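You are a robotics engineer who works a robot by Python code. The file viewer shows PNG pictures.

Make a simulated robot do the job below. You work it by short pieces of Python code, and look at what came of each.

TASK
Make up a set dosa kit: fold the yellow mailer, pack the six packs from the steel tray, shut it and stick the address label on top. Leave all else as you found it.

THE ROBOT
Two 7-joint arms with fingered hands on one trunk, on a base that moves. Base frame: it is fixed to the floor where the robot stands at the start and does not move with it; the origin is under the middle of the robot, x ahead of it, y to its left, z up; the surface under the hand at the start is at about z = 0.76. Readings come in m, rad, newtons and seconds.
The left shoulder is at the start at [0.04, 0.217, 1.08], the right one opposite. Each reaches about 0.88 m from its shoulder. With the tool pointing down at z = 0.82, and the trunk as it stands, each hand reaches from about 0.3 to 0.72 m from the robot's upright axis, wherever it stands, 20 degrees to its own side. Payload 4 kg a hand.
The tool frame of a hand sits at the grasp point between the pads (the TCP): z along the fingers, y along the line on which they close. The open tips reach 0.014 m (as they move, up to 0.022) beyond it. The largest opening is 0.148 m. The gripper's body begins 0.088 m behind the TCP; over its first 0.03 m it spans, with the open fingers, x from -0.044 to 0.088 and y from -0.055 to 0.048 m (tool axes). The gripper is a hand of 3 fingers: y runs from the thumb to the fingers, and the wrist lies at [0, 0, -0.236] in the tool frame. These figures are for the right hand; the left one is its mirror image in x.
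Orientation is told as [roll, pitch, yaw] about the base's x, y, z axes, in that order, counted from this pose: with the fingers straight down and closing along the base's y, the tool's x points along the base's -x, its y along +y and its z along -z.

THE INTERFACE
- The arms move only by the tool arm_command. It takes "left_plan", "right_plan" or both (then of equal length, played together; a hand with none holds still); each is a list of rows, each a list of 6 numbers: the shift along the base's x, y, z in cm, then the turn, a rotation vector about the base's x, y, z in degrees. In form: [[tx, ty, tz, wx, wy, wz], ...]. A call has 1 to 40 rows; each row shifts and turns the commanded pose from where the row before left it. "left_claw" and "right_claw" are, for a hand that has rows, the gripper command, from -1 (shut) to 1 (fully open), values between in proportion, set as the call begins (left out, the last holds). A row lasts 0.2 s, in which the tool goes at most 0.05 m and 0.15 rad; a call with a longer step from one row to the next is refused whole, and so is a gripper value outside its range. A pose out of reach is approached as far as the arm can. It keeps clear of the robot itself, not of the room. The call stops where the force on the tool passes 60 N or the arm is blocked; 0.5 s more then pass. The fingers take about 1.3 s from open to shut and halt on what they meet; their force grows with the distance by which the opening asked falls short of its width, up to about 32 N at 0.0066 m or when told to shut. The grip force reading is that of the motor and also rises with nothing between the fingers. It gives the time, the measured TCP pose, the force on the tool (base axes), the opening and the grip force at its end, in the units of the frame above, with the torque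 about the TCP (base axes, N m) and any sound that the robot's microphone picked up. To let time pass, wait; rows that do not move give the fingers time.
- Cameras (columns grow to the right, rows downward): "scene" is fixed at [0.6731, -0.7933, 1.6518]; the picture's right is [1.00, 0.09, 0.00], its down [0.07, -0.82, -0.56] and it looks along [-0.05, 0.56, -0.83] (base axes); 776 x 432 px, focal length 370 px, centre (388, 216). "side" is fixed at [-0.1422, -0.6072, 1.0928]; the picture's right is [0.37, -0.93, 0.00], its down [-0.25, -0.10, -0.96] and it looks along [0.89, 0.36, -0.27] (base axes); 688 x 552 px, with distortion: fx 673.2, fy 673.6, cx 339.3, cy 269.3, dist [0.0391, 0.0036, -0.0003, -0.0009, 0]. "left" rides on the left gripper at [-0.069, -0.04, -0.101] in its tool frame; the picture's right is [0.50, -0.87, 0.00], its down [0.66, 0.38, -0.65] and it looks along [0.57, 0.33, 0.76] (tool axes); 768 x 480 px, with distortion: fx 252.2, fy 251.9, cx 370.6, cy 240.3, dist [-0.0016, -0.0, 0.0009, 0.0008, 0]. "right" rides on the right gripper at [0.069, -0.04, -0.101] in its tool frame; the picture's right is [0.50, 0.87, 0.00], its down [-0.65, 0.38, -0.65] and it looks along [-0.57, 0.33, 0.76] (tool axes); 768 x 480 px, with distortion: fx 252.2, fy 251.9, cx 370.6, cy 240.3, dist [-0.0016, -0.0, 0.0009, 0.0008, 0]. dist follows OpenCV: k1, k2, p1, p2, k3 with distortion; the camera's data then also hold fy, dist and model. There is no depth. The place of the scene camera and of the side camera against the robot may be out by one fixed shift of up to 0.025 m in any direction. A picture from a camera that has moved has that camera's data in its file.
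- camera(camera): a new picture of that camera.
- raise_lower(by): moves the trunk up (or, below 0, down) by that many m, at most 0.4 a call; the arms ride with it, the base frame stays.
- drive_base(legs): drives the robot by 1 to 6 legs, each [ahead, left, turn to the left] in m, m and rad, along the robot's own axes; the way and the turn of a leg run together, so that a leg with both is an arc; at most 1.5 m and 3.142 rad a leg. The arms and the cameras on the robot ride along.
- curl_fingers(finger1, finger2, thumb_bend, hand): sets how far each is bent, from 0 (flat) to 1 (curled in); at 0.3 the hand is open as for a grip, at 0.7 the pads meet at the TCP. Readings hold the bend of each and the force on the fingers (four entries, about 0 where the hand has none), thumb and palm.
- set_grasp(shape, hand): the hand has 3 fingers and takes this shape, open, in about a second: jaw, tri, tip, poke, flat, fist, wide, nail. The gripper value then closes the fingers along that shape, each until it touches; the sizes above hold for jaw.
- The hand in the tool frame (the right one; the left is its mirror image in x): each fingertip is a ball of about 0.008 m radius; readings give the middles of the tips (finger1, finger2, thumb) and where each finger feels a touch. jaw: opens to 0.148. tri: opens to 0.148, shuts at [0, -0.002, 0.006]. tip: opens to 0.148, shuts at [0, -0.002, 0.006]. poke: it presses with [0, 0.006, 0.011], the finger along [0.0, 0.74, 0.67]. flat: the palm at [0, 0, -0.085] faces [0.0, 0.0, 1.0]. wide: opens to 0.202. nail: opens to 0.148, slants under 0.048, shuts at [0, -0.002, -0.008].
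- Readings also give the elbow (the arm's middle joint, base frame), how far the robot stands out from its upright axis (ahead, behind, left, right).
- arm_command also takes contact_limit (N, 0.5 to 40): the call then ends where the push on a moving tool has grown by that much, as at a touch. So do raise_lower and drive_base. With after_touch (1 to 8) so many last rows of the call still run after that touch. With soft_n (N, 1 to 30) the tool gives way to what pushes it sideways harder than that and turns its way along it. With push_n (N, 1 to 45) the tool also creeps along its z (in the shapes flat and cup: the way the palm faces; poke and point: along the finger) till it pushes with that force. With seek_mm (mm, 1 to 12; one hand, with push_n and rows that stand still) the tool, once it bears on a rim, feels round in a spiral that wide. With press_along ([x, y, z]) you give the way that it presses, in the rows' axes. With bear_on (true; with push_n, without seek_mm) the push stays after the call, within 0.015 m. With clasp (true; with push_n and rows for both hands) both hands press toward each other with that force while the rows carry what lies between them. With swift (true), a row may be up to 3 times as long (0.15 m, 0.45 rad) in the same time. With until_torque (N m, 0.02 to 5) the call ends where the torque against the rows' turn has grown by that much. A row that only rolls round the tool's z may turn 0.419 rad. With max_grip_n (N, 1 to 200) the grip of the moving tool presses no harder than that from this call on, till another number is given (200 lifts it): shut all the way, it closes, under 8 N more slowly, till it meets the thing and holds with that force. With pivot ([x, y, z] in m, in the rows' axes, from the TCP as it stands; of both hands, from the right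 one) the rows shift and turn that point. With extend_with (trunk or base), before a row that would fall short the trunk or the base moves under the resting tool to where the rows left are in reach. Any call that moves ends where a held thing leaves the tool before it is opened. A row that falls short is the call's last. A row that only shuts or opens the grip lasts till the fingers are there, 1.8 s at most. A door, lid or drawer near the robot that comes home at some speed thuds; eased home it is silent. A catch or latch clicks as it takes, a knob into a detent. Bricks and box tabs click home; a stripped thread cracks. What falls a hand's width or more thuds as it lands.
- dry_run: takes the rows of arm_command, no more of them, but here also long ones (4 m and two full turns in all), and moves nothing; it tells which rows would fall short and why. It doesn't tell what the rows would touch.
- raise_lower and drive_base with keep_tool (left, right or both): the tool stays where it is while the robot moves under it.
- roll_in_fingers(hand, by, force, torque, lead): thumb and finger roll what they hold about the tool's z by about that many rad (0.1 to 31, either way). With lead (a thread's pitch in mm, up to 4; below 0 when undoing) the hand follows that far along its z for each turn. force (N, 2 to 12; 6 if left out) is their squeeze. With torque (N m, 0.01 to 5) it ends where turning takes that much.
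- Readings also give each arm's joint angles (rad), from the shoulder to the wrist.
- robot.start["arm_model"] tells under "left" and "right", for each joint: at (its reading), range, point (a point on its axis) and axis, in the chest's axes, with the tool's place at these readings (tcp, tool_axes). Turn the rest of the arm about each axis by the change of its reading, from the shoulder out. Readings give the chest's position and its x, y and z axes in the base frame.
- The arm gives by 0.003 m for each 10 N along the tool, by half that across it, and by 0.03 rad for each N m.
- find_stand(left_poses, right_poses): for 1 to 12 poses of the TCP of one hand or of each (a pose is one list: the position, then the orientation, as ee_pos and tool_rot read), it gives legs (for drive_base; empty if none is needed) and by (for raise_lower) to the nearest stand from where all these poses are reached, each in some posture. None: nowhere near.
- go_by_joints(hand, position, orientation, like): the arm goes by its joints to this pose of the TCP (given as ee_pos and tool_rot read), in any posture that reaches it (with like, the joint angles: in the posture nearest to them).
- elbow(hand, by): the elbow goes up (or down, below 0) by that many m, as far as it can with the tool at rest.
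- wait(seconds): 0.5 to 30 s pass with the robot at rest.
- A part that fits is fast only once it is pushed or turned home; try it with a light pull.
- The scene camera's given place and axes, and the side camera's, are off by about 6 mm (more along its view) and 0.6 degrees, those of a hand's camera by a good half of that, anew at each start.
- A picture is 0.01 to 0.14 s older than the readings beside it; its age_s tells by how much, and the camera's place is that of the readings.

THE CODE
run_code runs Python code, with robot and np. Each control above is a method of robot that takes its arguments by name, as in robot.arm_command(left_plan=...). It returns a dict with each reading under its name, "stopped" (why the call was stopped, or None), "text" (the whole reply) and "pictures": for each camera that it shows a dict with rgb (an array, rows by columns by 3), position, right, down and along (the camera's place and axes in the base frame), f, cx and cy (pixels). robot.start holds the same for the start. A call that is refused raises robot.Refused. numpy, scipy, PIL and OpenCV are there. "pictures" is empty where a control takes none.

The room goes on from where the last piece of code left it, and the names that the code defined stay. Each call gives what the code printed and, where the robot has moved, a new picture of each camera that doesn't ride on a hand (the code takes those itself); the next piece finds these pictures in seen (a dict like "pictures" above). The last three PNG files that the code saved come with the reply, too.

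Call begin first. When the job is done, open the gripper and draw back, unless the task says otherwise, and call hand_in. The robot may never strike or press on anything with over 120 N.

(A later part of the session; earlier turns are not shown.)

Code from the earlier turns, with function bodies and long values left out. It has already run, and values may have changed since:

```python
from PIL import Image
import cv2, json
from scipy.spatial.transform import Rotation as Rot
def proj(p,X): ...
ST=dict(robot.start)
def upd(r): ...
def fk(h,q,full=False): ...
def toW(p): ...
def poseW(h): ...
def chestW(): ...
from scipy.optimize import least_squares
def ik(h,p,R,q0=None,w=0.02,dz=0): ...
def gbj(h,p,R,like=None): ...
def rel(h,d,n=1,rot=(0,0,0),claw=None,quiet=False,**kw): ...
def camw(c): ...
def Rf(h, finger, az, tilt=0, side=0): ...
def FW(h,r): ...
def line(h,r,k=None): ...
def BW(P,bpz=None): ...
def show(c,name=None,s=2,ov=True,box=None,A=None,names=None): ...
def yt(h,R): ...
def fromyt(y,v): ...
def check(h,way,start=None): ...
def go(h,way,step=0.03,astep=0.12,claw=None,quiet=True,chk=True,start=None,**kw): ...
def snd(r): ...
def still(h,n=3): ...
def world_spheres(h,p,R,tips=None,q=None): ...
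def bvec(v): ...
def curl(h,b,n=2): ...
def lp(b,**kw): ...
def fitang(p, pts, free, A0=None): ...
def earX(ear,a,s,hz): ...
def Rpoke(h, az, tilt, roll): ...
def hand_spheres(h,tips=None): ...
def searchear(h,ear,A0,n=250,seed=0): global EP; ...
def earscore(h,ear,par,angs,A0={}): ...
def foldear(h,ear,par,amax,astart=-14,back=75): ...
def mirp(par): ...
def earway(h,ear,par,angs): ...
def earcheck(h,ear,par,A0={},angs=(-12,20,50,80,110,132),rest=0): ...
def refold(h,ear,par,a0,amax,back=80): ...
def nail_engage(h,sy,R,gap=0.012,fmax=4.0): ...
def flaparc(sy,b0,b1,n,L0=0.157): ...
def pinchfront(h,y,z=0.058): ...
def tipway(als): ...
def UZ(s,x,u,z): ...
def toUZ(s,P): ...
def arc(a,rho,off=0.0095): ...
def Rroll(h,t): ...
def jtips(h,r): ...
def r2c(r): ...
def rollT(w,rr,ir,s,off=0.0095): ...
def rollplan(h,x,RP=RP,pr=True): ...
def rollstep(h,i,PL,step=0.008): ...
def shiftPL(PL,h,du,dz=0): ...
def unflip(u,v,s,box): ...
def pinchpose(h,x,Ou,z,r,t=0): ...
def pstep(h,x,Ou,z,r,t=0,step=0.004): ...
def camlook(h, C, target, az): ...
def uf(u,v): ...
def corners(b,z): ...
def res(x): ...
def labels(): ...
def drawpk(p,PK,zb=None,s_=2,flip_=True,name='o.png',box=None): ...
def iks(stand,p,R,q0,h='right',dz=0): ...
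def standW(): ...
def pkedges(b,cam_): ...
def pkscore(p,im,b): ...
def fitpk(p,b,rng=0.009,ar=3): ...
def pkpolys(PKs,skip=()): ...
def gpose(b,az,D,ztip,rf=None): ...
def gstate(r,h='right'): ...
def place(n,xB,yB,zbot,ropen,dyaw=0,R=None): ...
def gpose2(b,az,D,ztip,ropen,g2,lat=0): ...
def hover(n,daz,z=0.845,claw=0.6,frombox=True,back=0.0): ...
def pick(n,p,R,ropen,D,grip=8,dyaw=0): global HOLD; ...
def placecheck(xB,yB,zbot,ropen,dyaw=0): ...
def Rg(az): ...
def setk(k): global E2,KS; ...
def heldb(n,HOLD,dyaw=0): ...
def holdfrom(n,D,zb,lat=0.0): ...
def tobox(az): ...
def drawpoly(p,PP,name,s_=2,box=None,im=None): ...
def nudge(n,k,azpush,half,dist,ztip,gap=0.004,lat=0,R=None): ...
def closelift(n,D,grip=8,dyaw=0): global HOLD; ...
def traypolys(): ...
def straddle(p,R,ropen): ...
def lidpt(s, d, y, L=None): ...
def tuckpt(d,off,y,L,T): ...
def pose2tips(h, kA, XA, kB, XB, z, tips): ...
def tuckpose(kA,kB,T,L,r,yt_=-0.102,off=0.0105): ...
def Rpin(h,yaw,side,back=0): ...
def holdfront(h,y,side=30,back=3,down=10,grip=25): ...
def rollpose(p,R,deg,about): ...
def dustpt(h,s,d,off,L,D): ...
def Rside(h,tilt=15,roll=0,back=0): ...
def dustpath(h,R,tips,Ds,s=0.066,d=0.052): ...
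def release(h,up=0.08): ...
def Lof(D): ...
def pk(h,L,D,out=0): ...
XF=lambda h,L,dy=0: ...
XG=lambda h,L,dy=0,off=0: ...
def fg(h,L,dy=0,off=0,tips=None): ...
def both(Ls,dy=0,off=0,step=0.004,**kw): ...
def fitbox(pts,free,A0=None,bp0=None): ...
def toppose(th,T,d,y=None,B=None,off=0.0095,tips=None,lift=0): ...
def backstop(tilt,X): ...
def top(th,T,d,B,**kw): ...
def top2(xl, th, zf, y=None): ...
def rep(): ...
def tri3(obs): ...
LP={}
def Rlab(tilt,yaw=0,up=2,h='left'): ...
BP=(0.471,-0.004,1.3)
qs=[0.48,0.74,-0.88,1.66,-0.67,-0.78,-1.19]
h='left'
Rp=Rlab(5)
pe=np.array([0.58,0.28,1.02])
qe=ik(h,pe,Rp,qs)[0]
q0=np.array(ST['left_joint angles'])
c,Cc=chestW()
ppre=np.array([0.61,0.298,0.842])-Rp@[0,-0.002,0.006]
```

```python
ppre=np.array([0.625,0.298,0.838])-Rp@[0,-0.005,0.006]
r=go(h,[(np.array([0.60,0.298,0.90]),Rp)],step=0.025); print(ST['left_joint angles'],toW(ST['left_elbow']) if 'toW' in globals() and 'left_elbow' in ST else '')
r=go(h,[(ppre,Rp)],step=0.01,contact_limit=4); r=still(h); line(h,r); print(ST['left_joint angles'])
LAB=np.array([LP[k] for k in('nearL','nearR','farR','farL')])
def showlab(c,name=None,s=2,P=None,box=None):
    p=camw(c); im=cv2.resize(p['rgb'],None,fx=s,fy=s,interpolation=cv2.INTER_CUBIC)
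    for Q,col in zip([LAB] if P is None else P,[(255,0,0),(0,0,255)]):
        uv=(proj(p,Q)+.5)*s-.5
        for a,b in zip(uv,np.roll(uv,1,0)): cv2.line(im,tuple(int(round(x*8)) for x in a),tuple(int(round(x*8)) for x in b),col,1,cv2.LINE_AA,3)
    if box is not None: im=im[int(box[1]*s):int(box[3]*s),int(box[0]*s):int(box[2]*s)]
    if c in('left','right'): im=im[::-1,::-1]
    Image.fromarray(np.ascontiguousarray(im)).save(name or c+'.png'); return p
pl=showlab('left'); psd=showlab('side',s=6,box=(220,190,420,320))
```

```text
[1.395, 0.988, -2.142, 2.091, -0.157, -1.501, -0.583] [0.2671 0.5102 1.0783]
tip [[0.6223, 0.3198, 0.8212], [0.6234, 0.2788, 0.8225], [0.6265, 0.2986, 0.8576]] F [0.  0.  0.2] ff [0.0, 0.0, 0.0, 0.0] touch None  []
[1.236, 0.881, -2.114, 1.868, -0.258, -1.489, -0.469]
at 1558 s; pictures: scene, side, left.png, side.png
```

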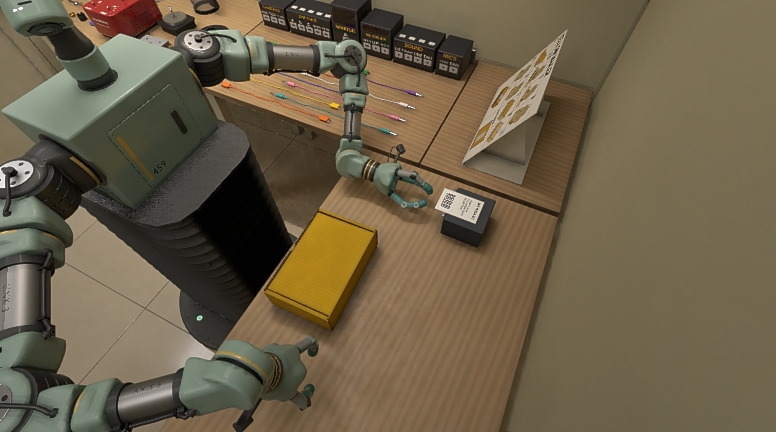

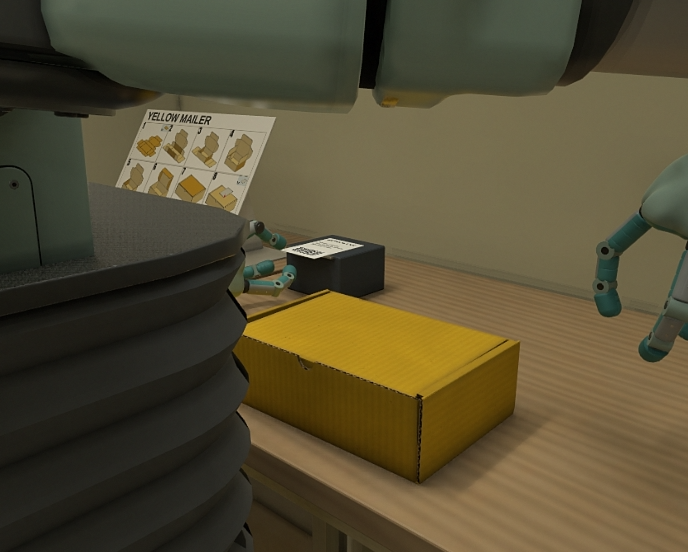

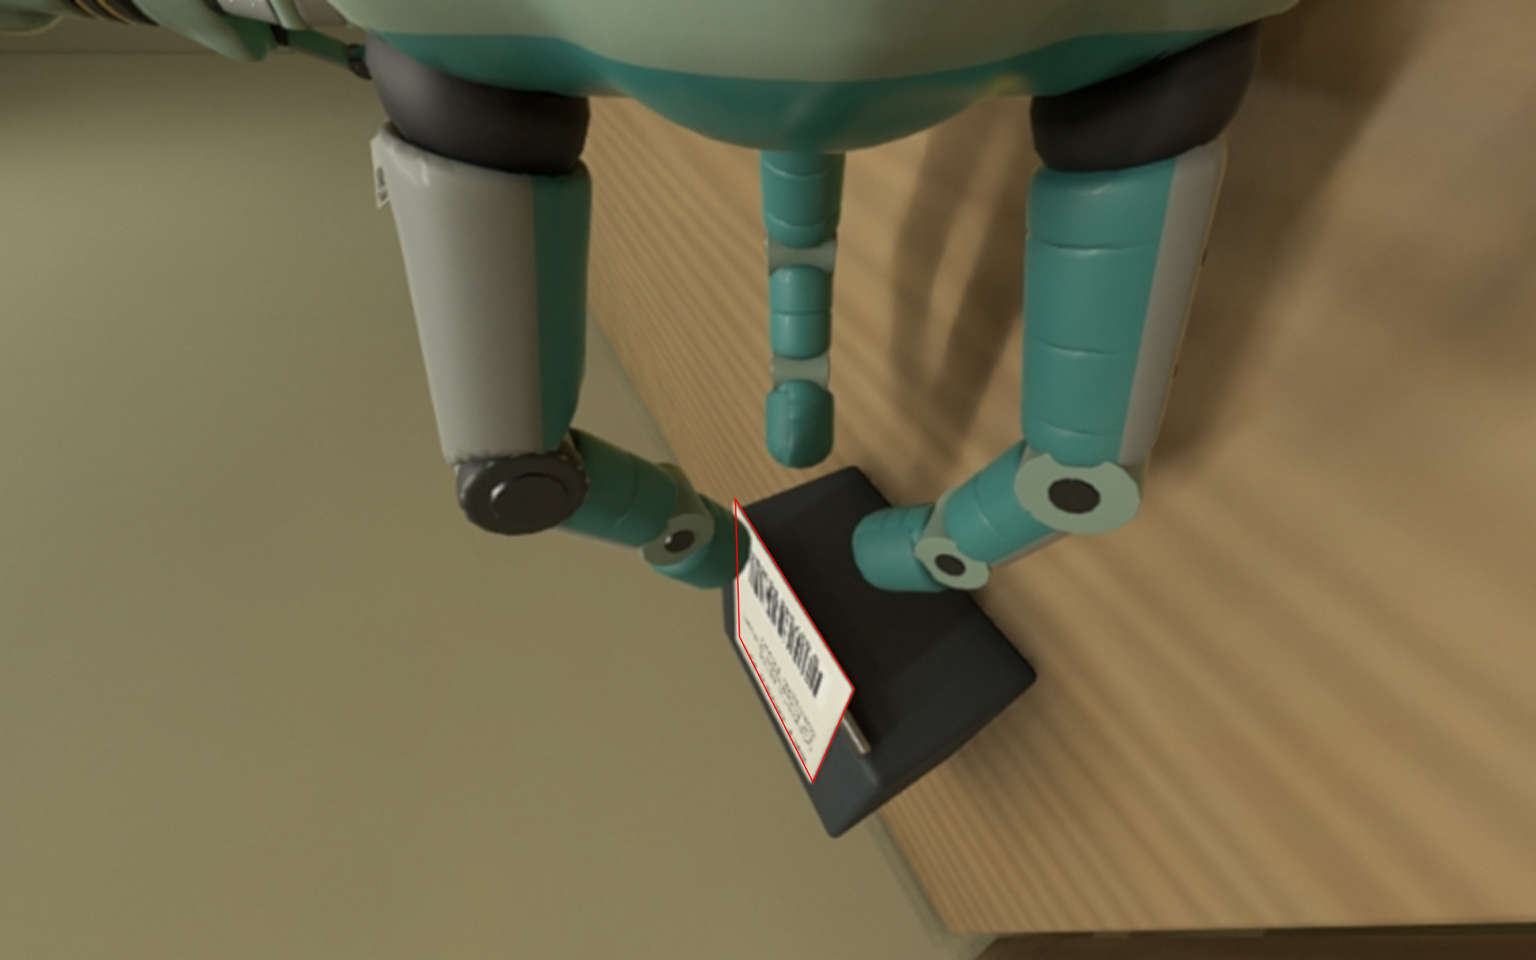

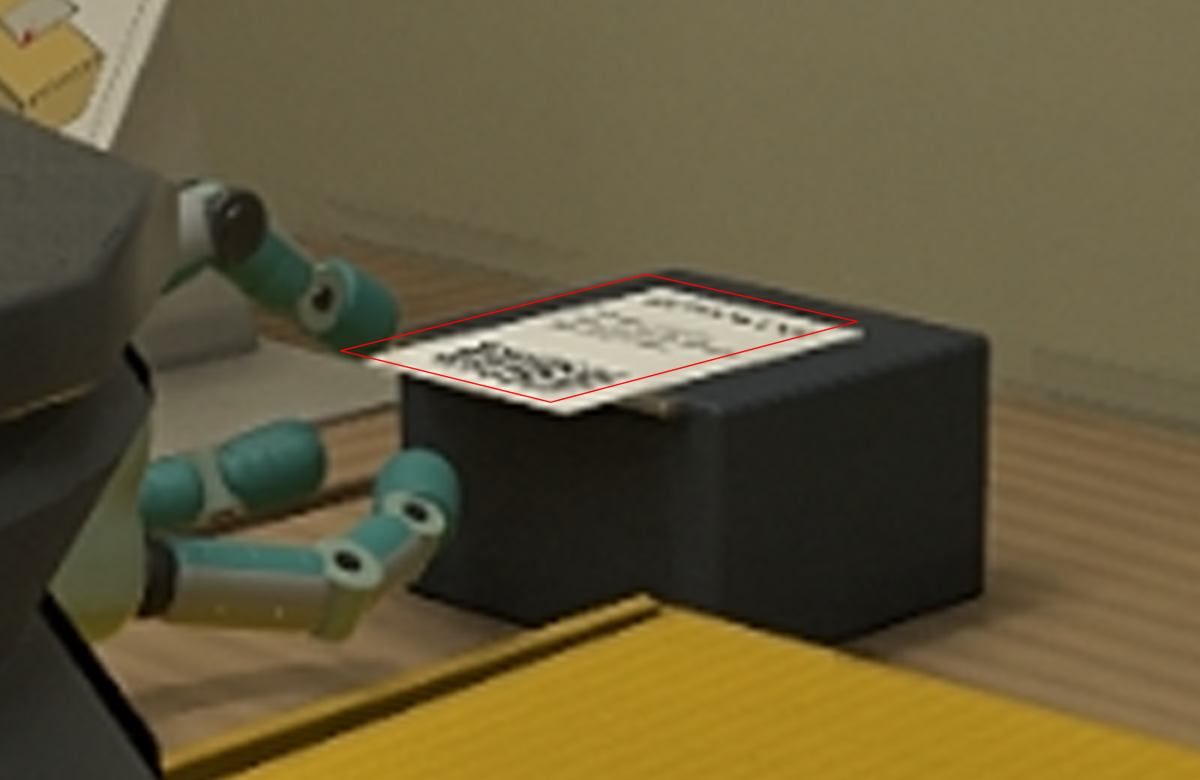

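```python
pin=np.array([0.6725,0.298,0.8343])-Rp@[0,-0.005,0.006]
r=go(h,[(np.array([0.645,0.298,0.8343])-Rp@[0,-0.005,0.006],Rp)],step=0.006); line(h,r)
r=go(h,[(pin,Rp)],step=0.004,contact_limit=2.5); r=still(h); line(h,r)
pl=showlab('left',name='a.png')
pg=np.array([0.6725,0.298,0.8343])-Rp@[0,-0.002,0.006]
r=go(h,[(pg,Rp)],step=0.002); r=still(h); line(h,r); print((poseW(h)[0]+poseW(h)[1]@[0,-0.002,0.006]).round(4))
```

```text
tip [[0.6437, 0.3172, 0.8169], [0.6445, 0.2761, 0.8181], [0.6479, 0.2959, 0.8533]] F [-0.1  0.5  0. ] ff [0.0, 0.0, 0.0, 0.0] touch None  []
tip [[0.6688, 0.318, 0.8162], [0.6695, 0.2769, 0.8175], [0.6731, 0.2968, 0.8526]] F [-0.1  0.2  0.2] ff [0.0, 0.0, 0.1, 0.0] touch None  []
tip [[0.6711, 0.3208, 0.8214], [0.6719, 0.2797, 0.8226], [0.6753, 0.2994, 0.8578]] F [-0.  -0.1 -0.1] ff [0.0, 0.1, 0.0, 0.0] touch None  []
[0.673  0.3001 0.8355]
at 1564 s; pictures: scene, side, a.png
```

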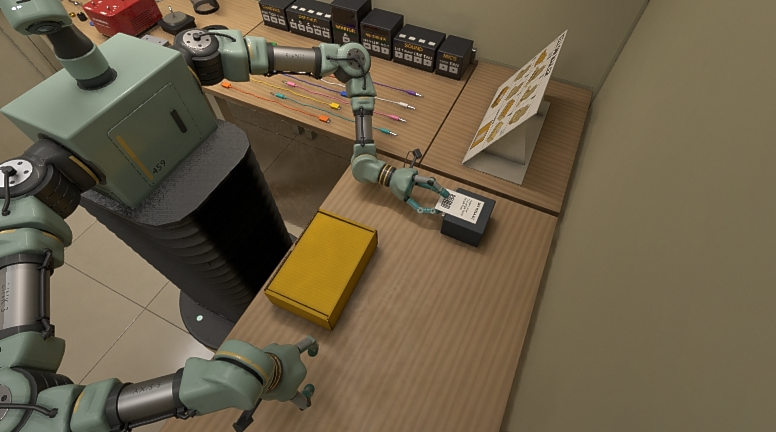

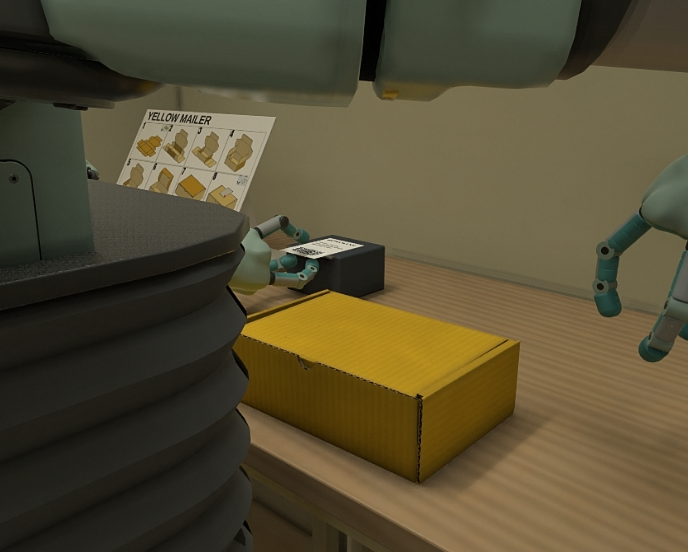

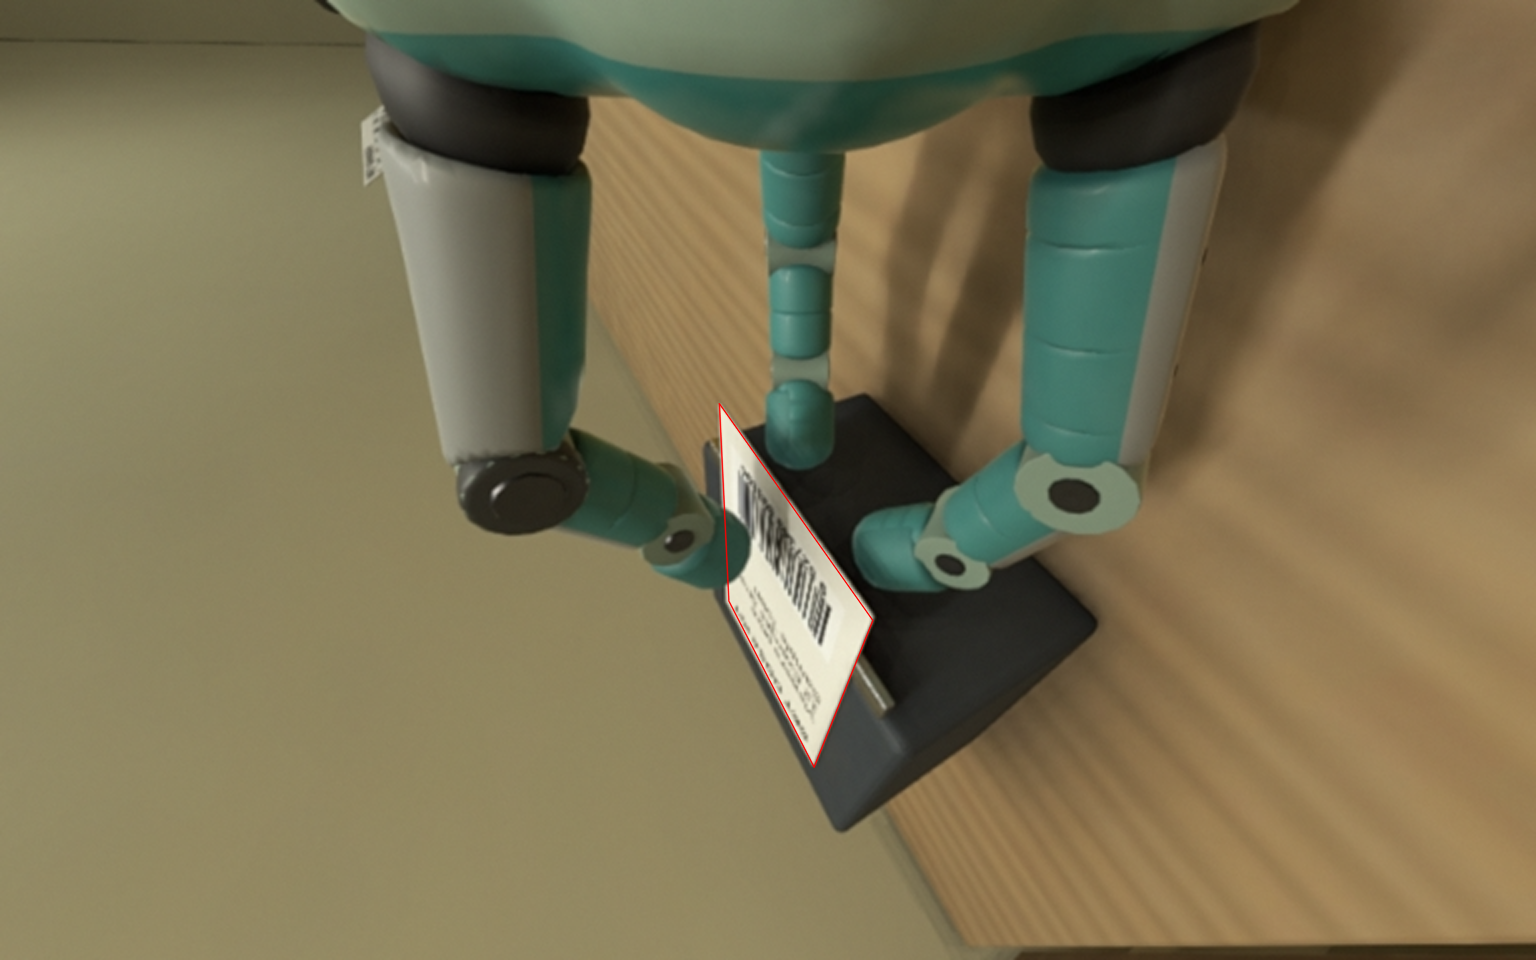

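```python
r=rel(h,[0,0,0],n=1,claw=r2c(0.015),max_grip_n=10,quiet=True); r=still(h); gstate(r,h); line(h,r)
r=rel(h,[0,0,0],n=1,claw=-1,max_grip_n=10,quiet=True); r=still(h,5); gstate(r,h); line(h,r); print(np.array(r['left_fingertips']).round(4),r['left_gripper_force'])
pl=showlab('left'); psd=showlab('side',s=6,box=(220,190,420,320))
```

```text
r [0.0148 0.0152 0.0142] z [0.0067 0.0058 0.006 ] ff [0.0, 0.0, 0.0, 0.0, 0.0, 0.0] w 0.013 F [ 0.1  0.2 -0.1] 
tip [[0.6729, 0.3132, 0.8271], [0.672, 0.2861, 0.8272], [0.674, 0.2995, 0.8476]] F [ 0.1  0.2 -0.1] ff [0.0, 0.0, 0.0, 0.0] touch None  []
r [0.0069 0.0073 0.0082] z [0.0067 0.005  0.0059] ff [0.1, 0.0, 0.1, 0.0, 10.9, 0.0] w 0.0003 F [1.5 0.2 0.7] 
tip [[0.673, 0.3041, 0.8291], [0.6713, 0.2923, 0.8295], [0.6732, 0.2981, 0.8414]] F [1.5 0.2 0.7] ff [0.1, 0.0, 10.9, 0.0] touch [None, None, [0.6735, 0.2985, 0.8353]]  []
[[-0.0056  0.0041  0.0067]
 [ 0.0062  0.0038  0.005 ]
 [ 0.0004 -0.0082  0.0059]] 9.8
at 1569 s; pictures: scene, side, left.png, side.png
```

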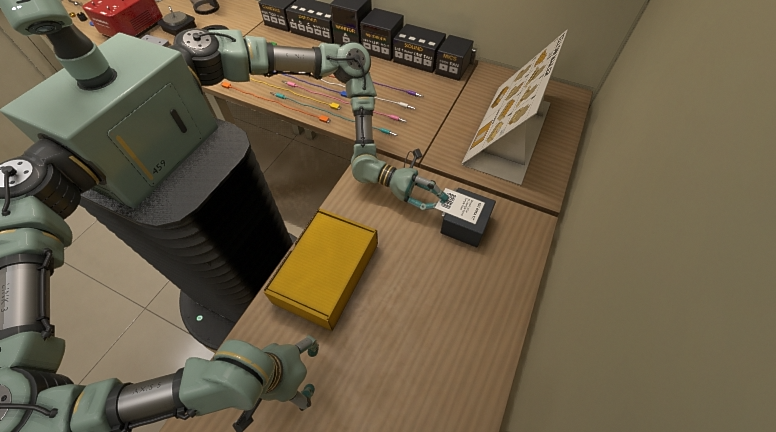

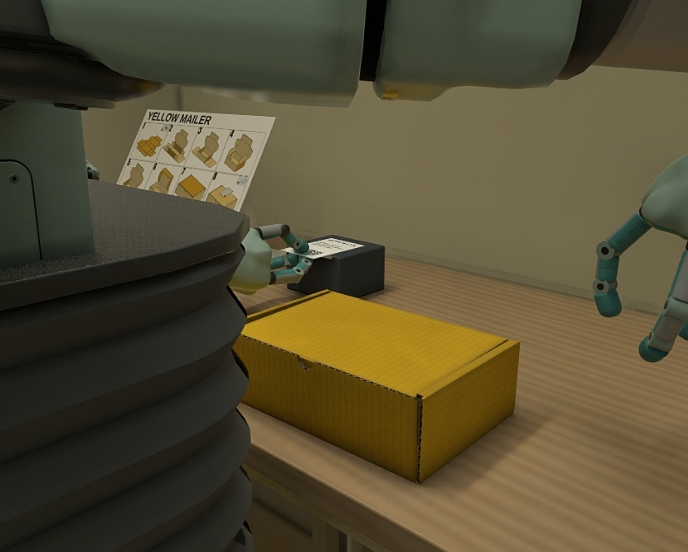

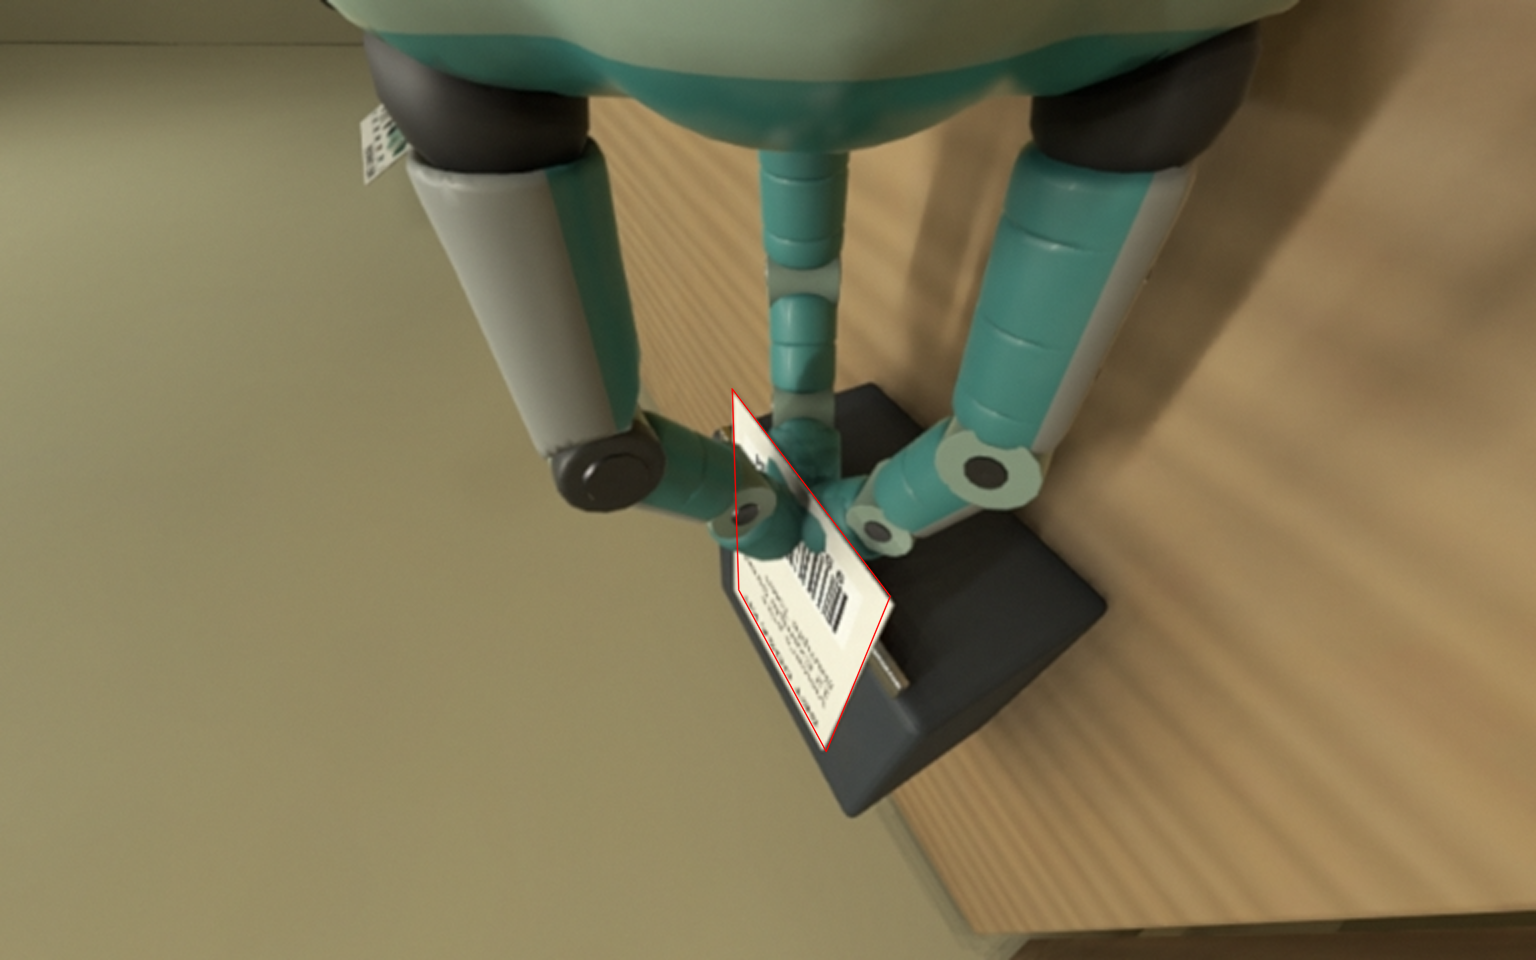

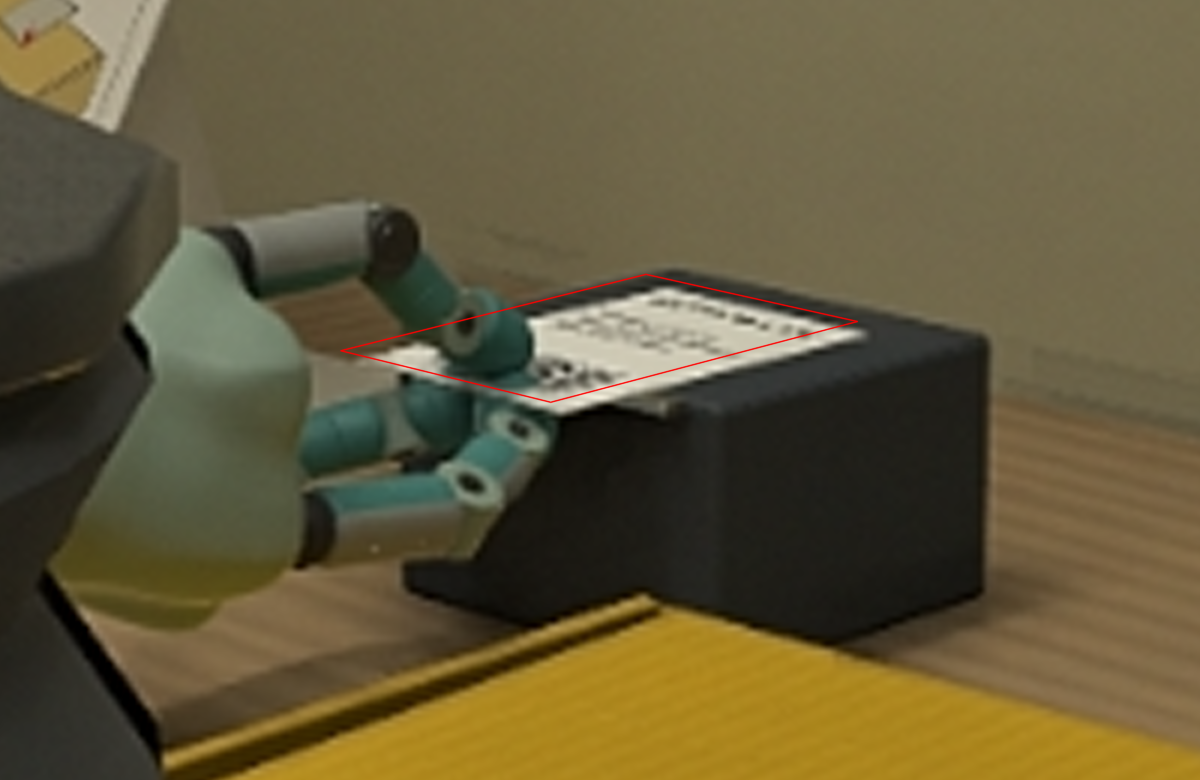

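```python
pG,RG=poseW(h); LABt=(LAB-pG)@RG
for i in range(5):
    r=rel(h,[0,0,0.003],n=2,quiet=True); r=still(h,2); snd(r); print(i,poseW(h)[0].round(4),FW(h,r).round(1),r['left_grip_width'],r['left_finger forces'],r['stopped'])
    if np.linalg.norm(FW(h,r))>8: break
p,R=poseW(h); LABn=p+LABt@R.T
pl=showlab('left',P=[LAB,LABn]); psd=showlab('side',s=6,box=(220,190,420,320),P=[LAB,LABn]); psc=showlab('scene',s=8,box=(400,150,520,260),P=[LAB,LABn])
```

```text
0 [0.6663 0.2993 0.8351] [ 0.  -0.1  0.1] 0.0003 [0.1, 0.1, 0.0, 0.0, 10.8, 0.0] None
1 [0.6669 0.2986 0.8395] [ 0.1 -0.1  0.1] 0.0003 [0.1, 0.0, 0.1, 0.0, 10.6, 0.1] None
2 [0.668  0.2989 0.8427] [ 0.1  0.3 -0. ] 0.0003 [0.0, 0.0, 0.0, 0.0, 10.6, 0.1] None
3 [0.6667 0.2998 0.8442] [-0.1  0.2  0.2] 0.0003 [0.1, 0.0, 0.0, 0.1, 10.6, 0.0] None
4 [0.6672 0.2991 0.8479] [ 0.1 -0.   0.1] 0.0003 [0.0, 0.0, 0.0, 0.1, 10.5, 0.0] None
at 1576 s; pictures: scene, side, left.png, side.png, scene.png
```

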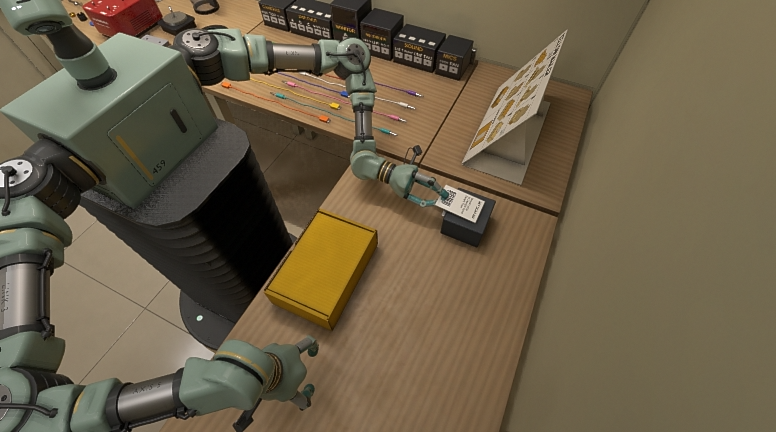

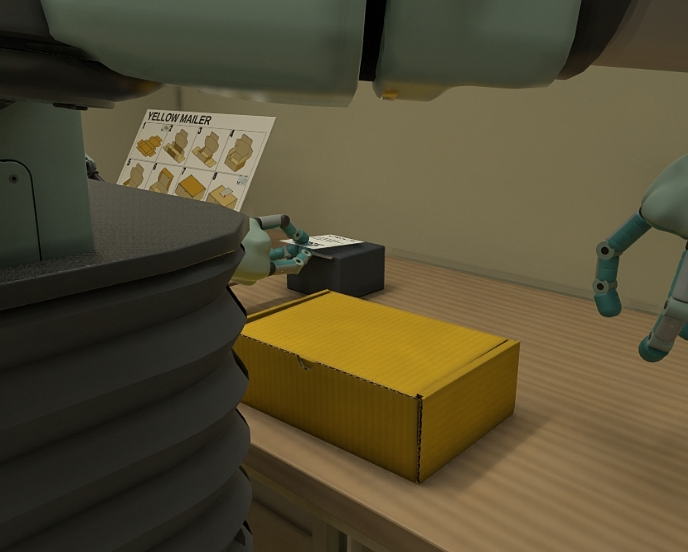

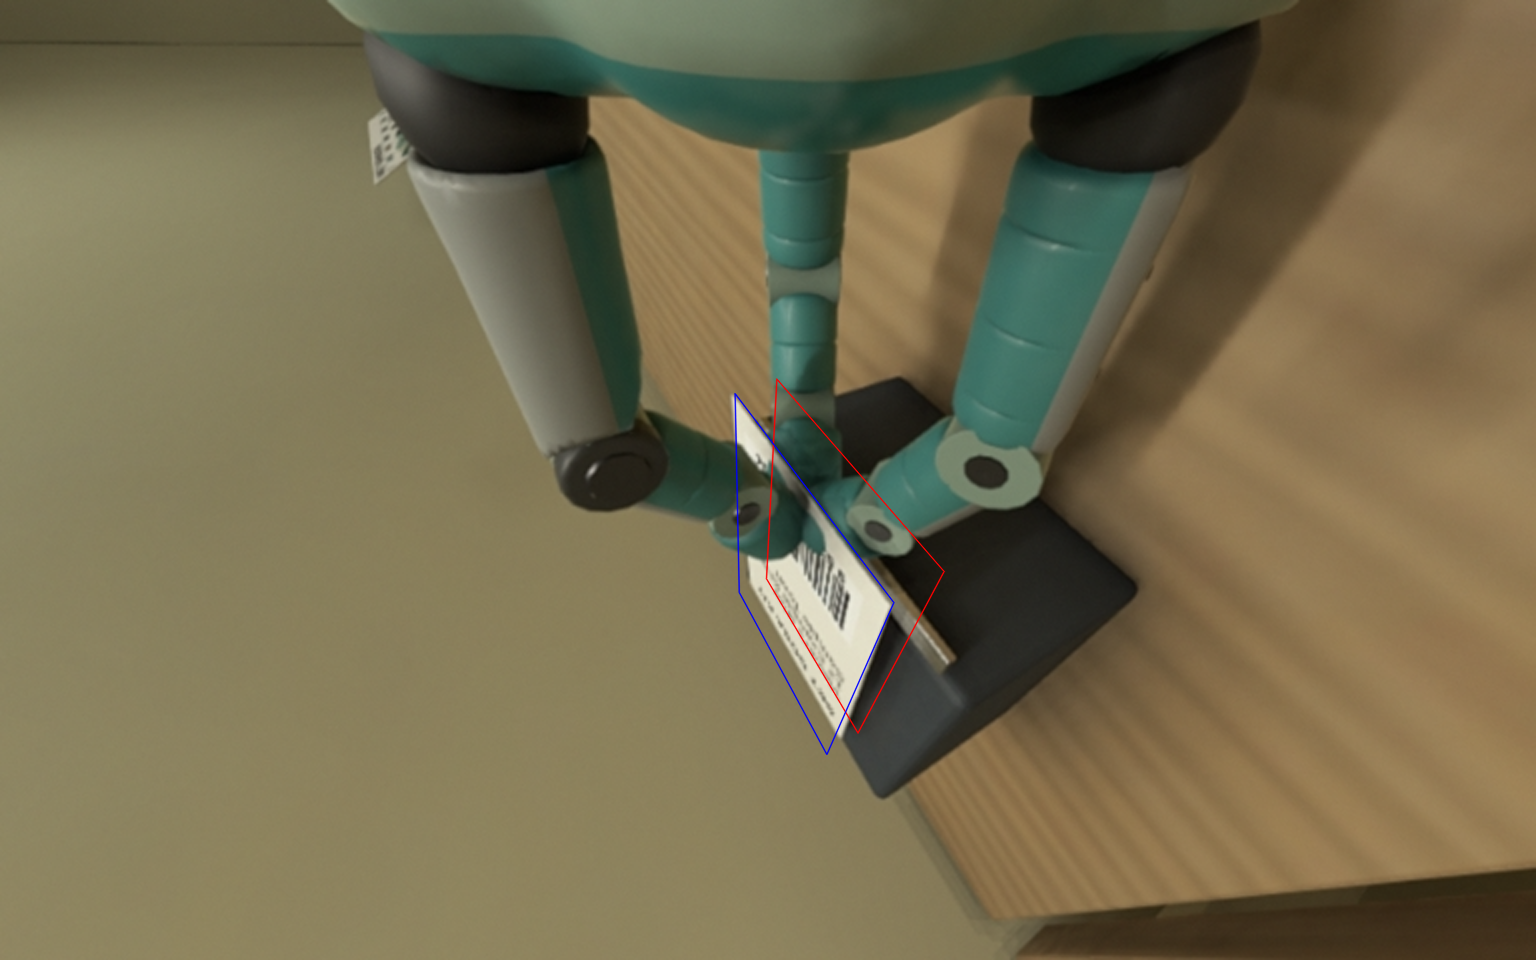

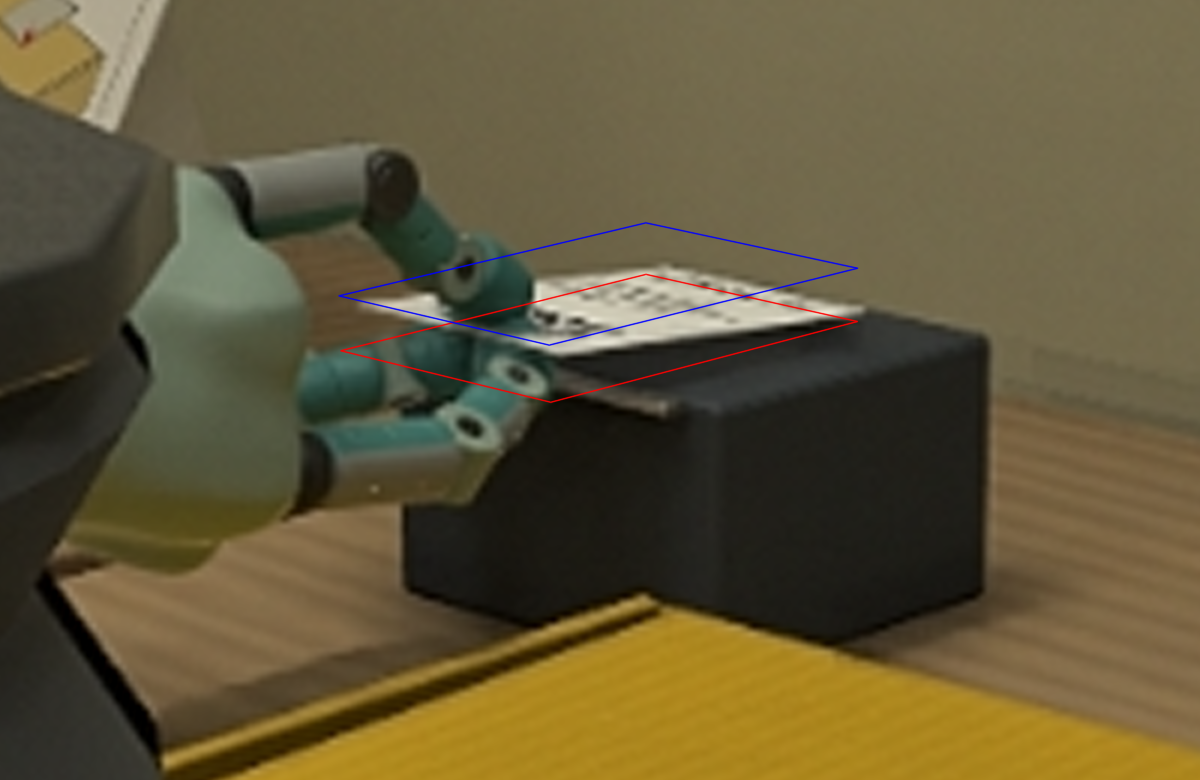

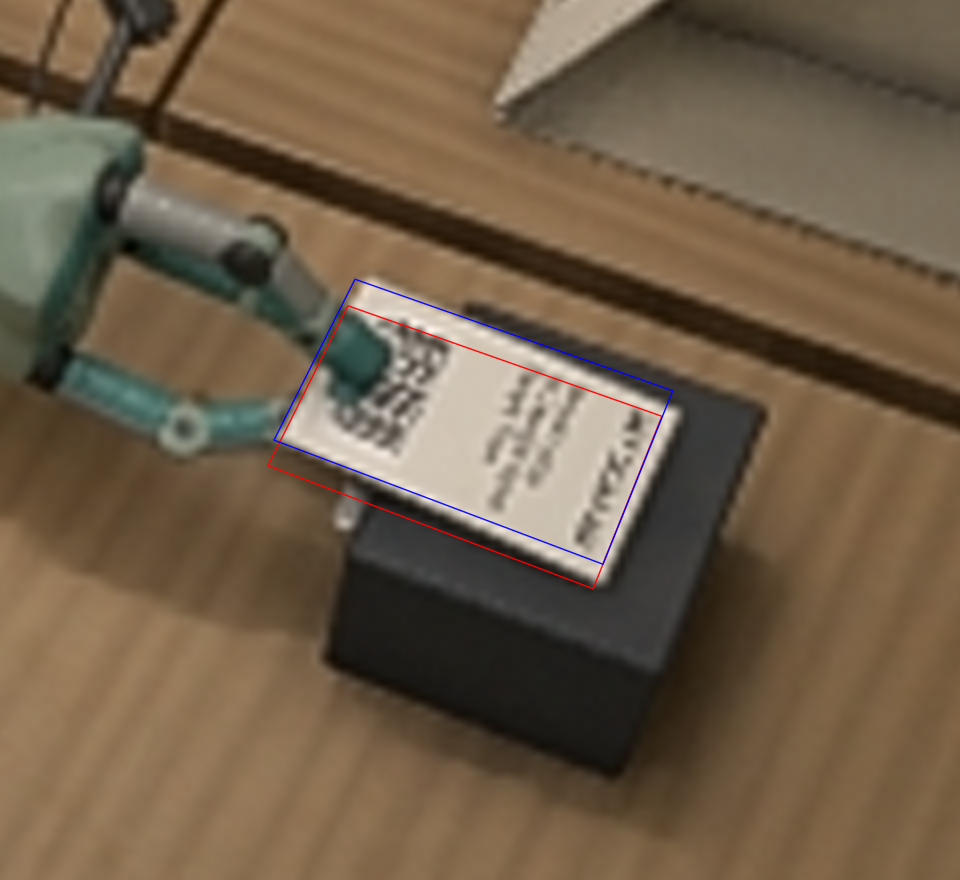

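```python
r=rel('left',[-0.01,0,0.03],n=5,quiet=True); r=rel('left',[-0.04,0,0.08],n=6,quiet=True); gstate(r,'left')
way=[(np.array([0.50,-0.30,0.98]),fromyt(80,np.zeros(3))),(np.array([0.36,-0.48,1.0]),fromyt(135,np.zeros(3)))]
print(check('right',way)); go('right',way,claw=0.6)
pr=show('right',ov=False)
p,R=poseW('left'); pl=showlab('left',P=[p+LABt@R.T])
```

```text
r [0.0069 0.0073 0.0073] z [0.0067 0.005  0.0064] ff [0.1, 0.0, 0.0, 0.1, 10.5, 0.1] w 0.0003 F [-0.5 -0.4 -0.6] 
every row is in reach
at 1583 s; pictures: scene, side, right.png, left.png
```

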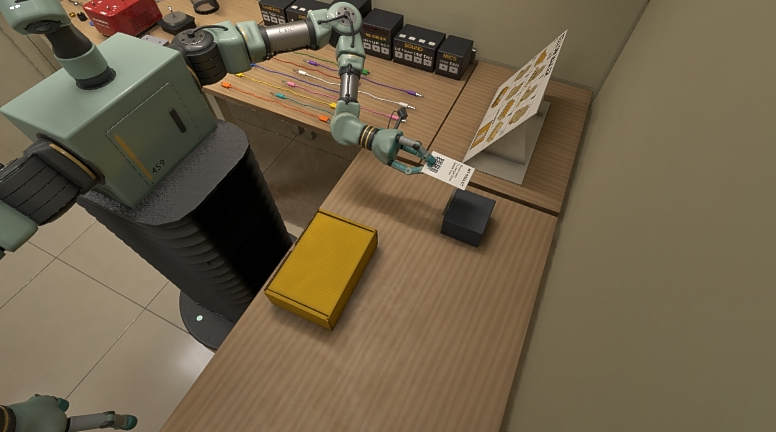

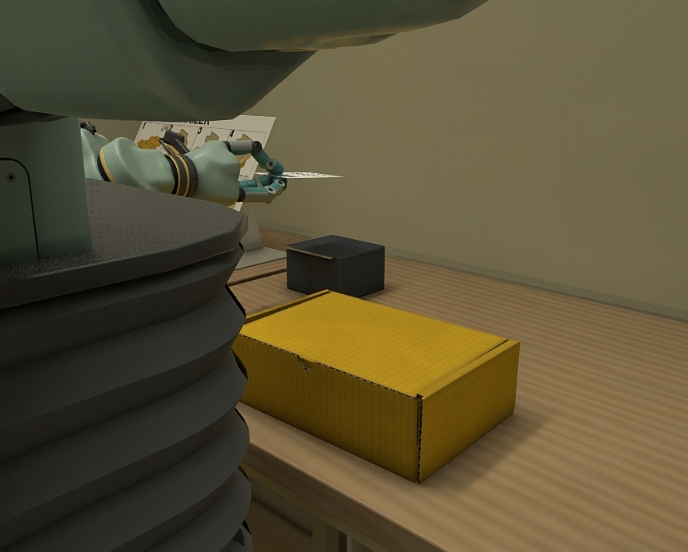

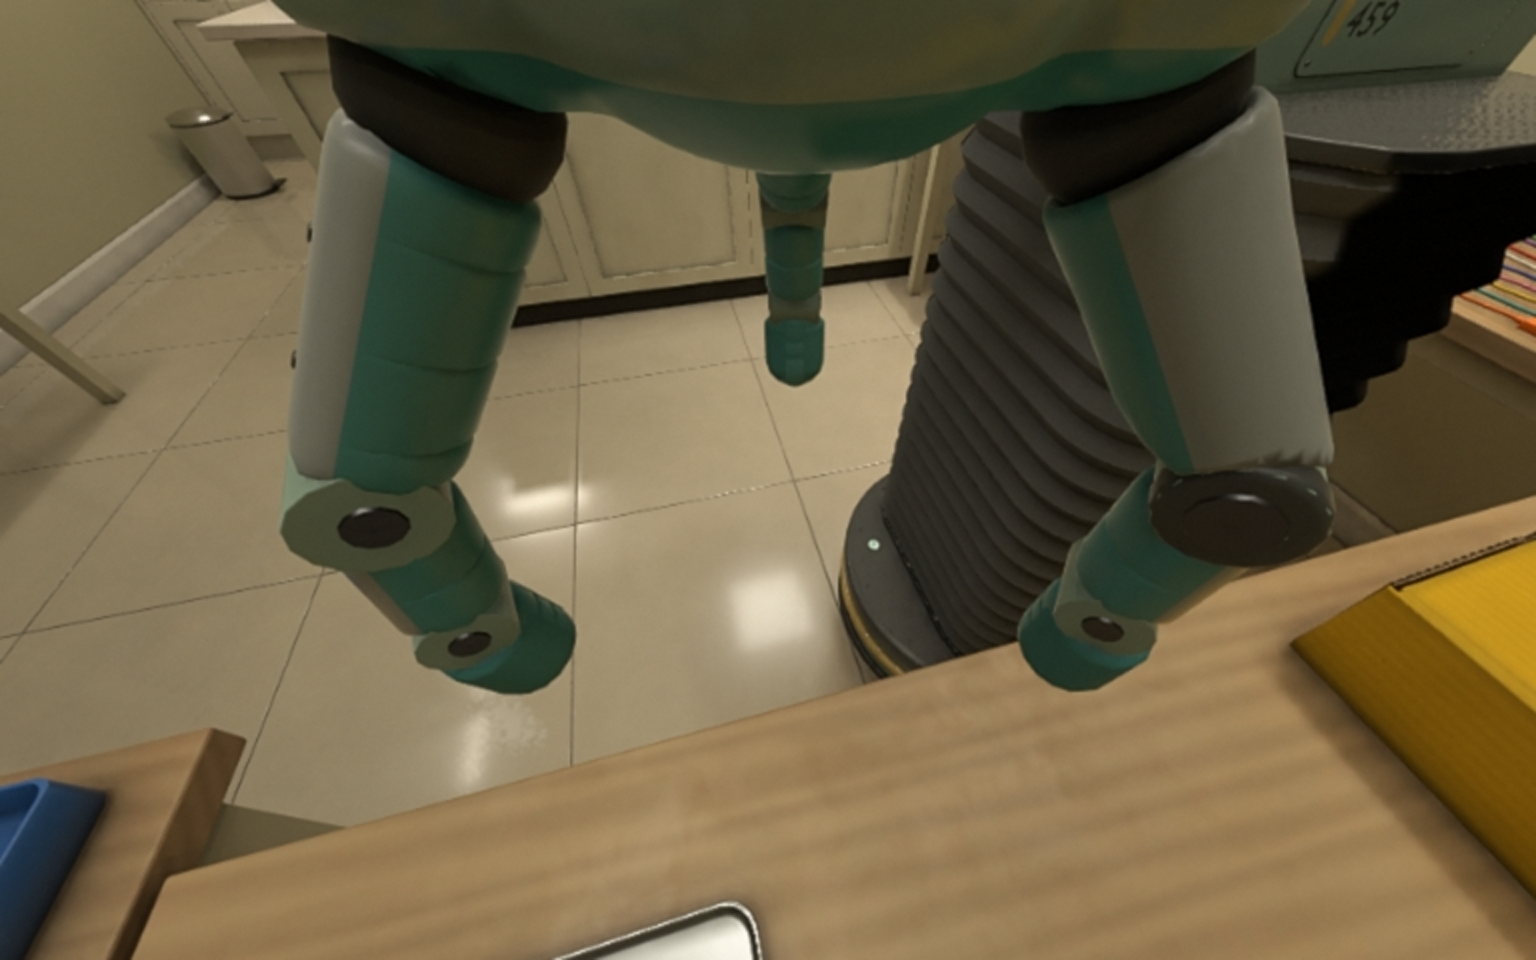

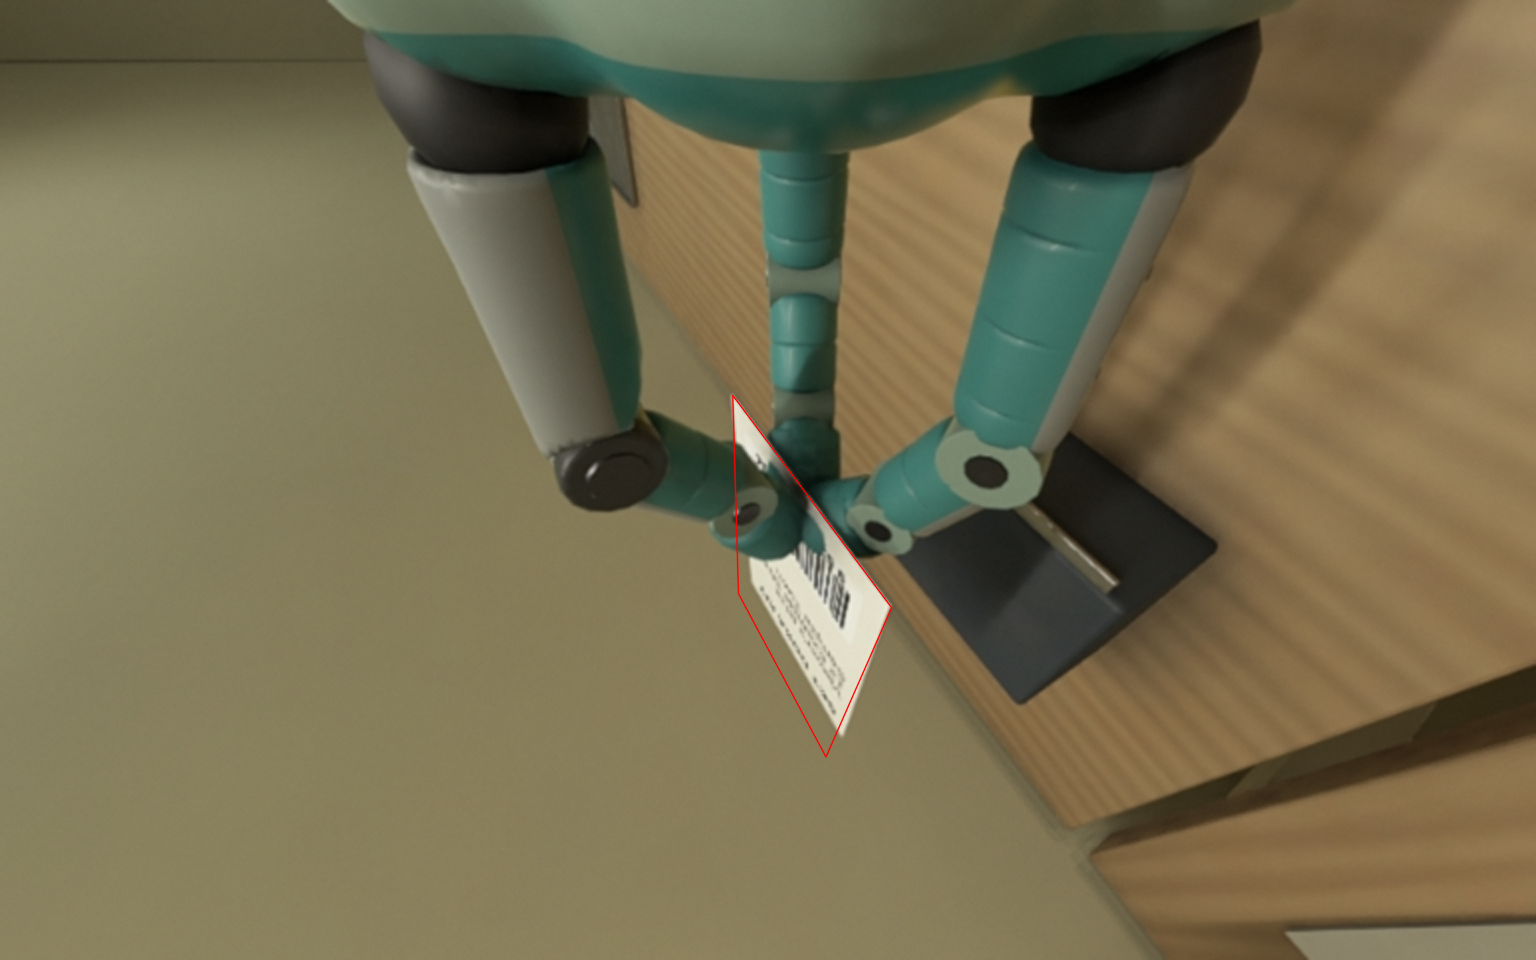

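```python
LAB0=np.array([(-0.057,0.038,0),(-0.057,-0.038,0),(0.057,-0.038,0),(0.057,0.038,0)])
def fitlab(pic,uvs,extra=None):
    p,R=poseW('left'); c0=(p+LABt@R.T).mean(0)
    def P(x): return LAB0@Rot.from_rotvec(x[3:]).as_matrix().T+x[:3]
    def f(x):
        e=[(proj(pic,P(x))-np.array([uf(*u) for u in uvs])).ravel()]
        n=Rot.from_rotvec(x[3:]).as_matrix()[:,2]; e.append([1000*n@(p+R@[0,-0.002,0.006]-x[:3])])
        return np.concatenate(e)
    s=least_squares(f,np.r_[c0,0,0.08,0]); print(s.fun.round(1),np.degrees(s.x[3:]).round(1)); return (P(s.x)-p)@R
LABt=fitlab(pl,[(892,605),(732,395),(752,582),(842,736)]); print(LABt.round(4))
go('right',[(np.array([0.55,-0.28,0.99]),fromyt(60,np.zeros(3)))])
r=upd(robot.drive_base(legs=[[-0.19,-0.02,0.0]])); print(r['stopped'],standW()); gstate(r,'left')
pR,RR=camlook('right',np.array([0.40,-0.20,1.02]),[0.47,-0.02,0.84],60); print(pR.round(3),yt('right',RR),check('right',[(pR,RR)]))
go('right',[(pR,RR)])
pr=show('right'); psc=show('scene',s=5,box=(230,160,420,350)); psd=show('side',s=3,box=(150,200,610,520))
```

```text
[ 0.3 -0.4  0.6  0.4  0.4  0.1 -0.4 -0.4  2. ] [-0.6  4.6 -1. ]
[[-0.0368  0.0005 -0.0046]
 [ 0.0391 -0.0004 -0.0058]
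 [ 0.0409 -0.001   0.1082]
 [-0.0351 -0.0001  0.1094]]
None [-0.173  -0.0271  0.6903]
r [0.0074 0.0073 0.0073] z [0.0046 0.005  0.0064] ff [0.2, 0.0, 0.0, 0.0, 10.6, 0.0] w 0.0003 F [-0.3  0.4  0.2] 
[ 0.432 -0.116  0.928] (np.float64(31.574682925879088), array([0.1464, 0.0637, 0.    ])) every row is in reach
at 1591 s; pictures: scene, side, right.png, scene.png, side.png
```

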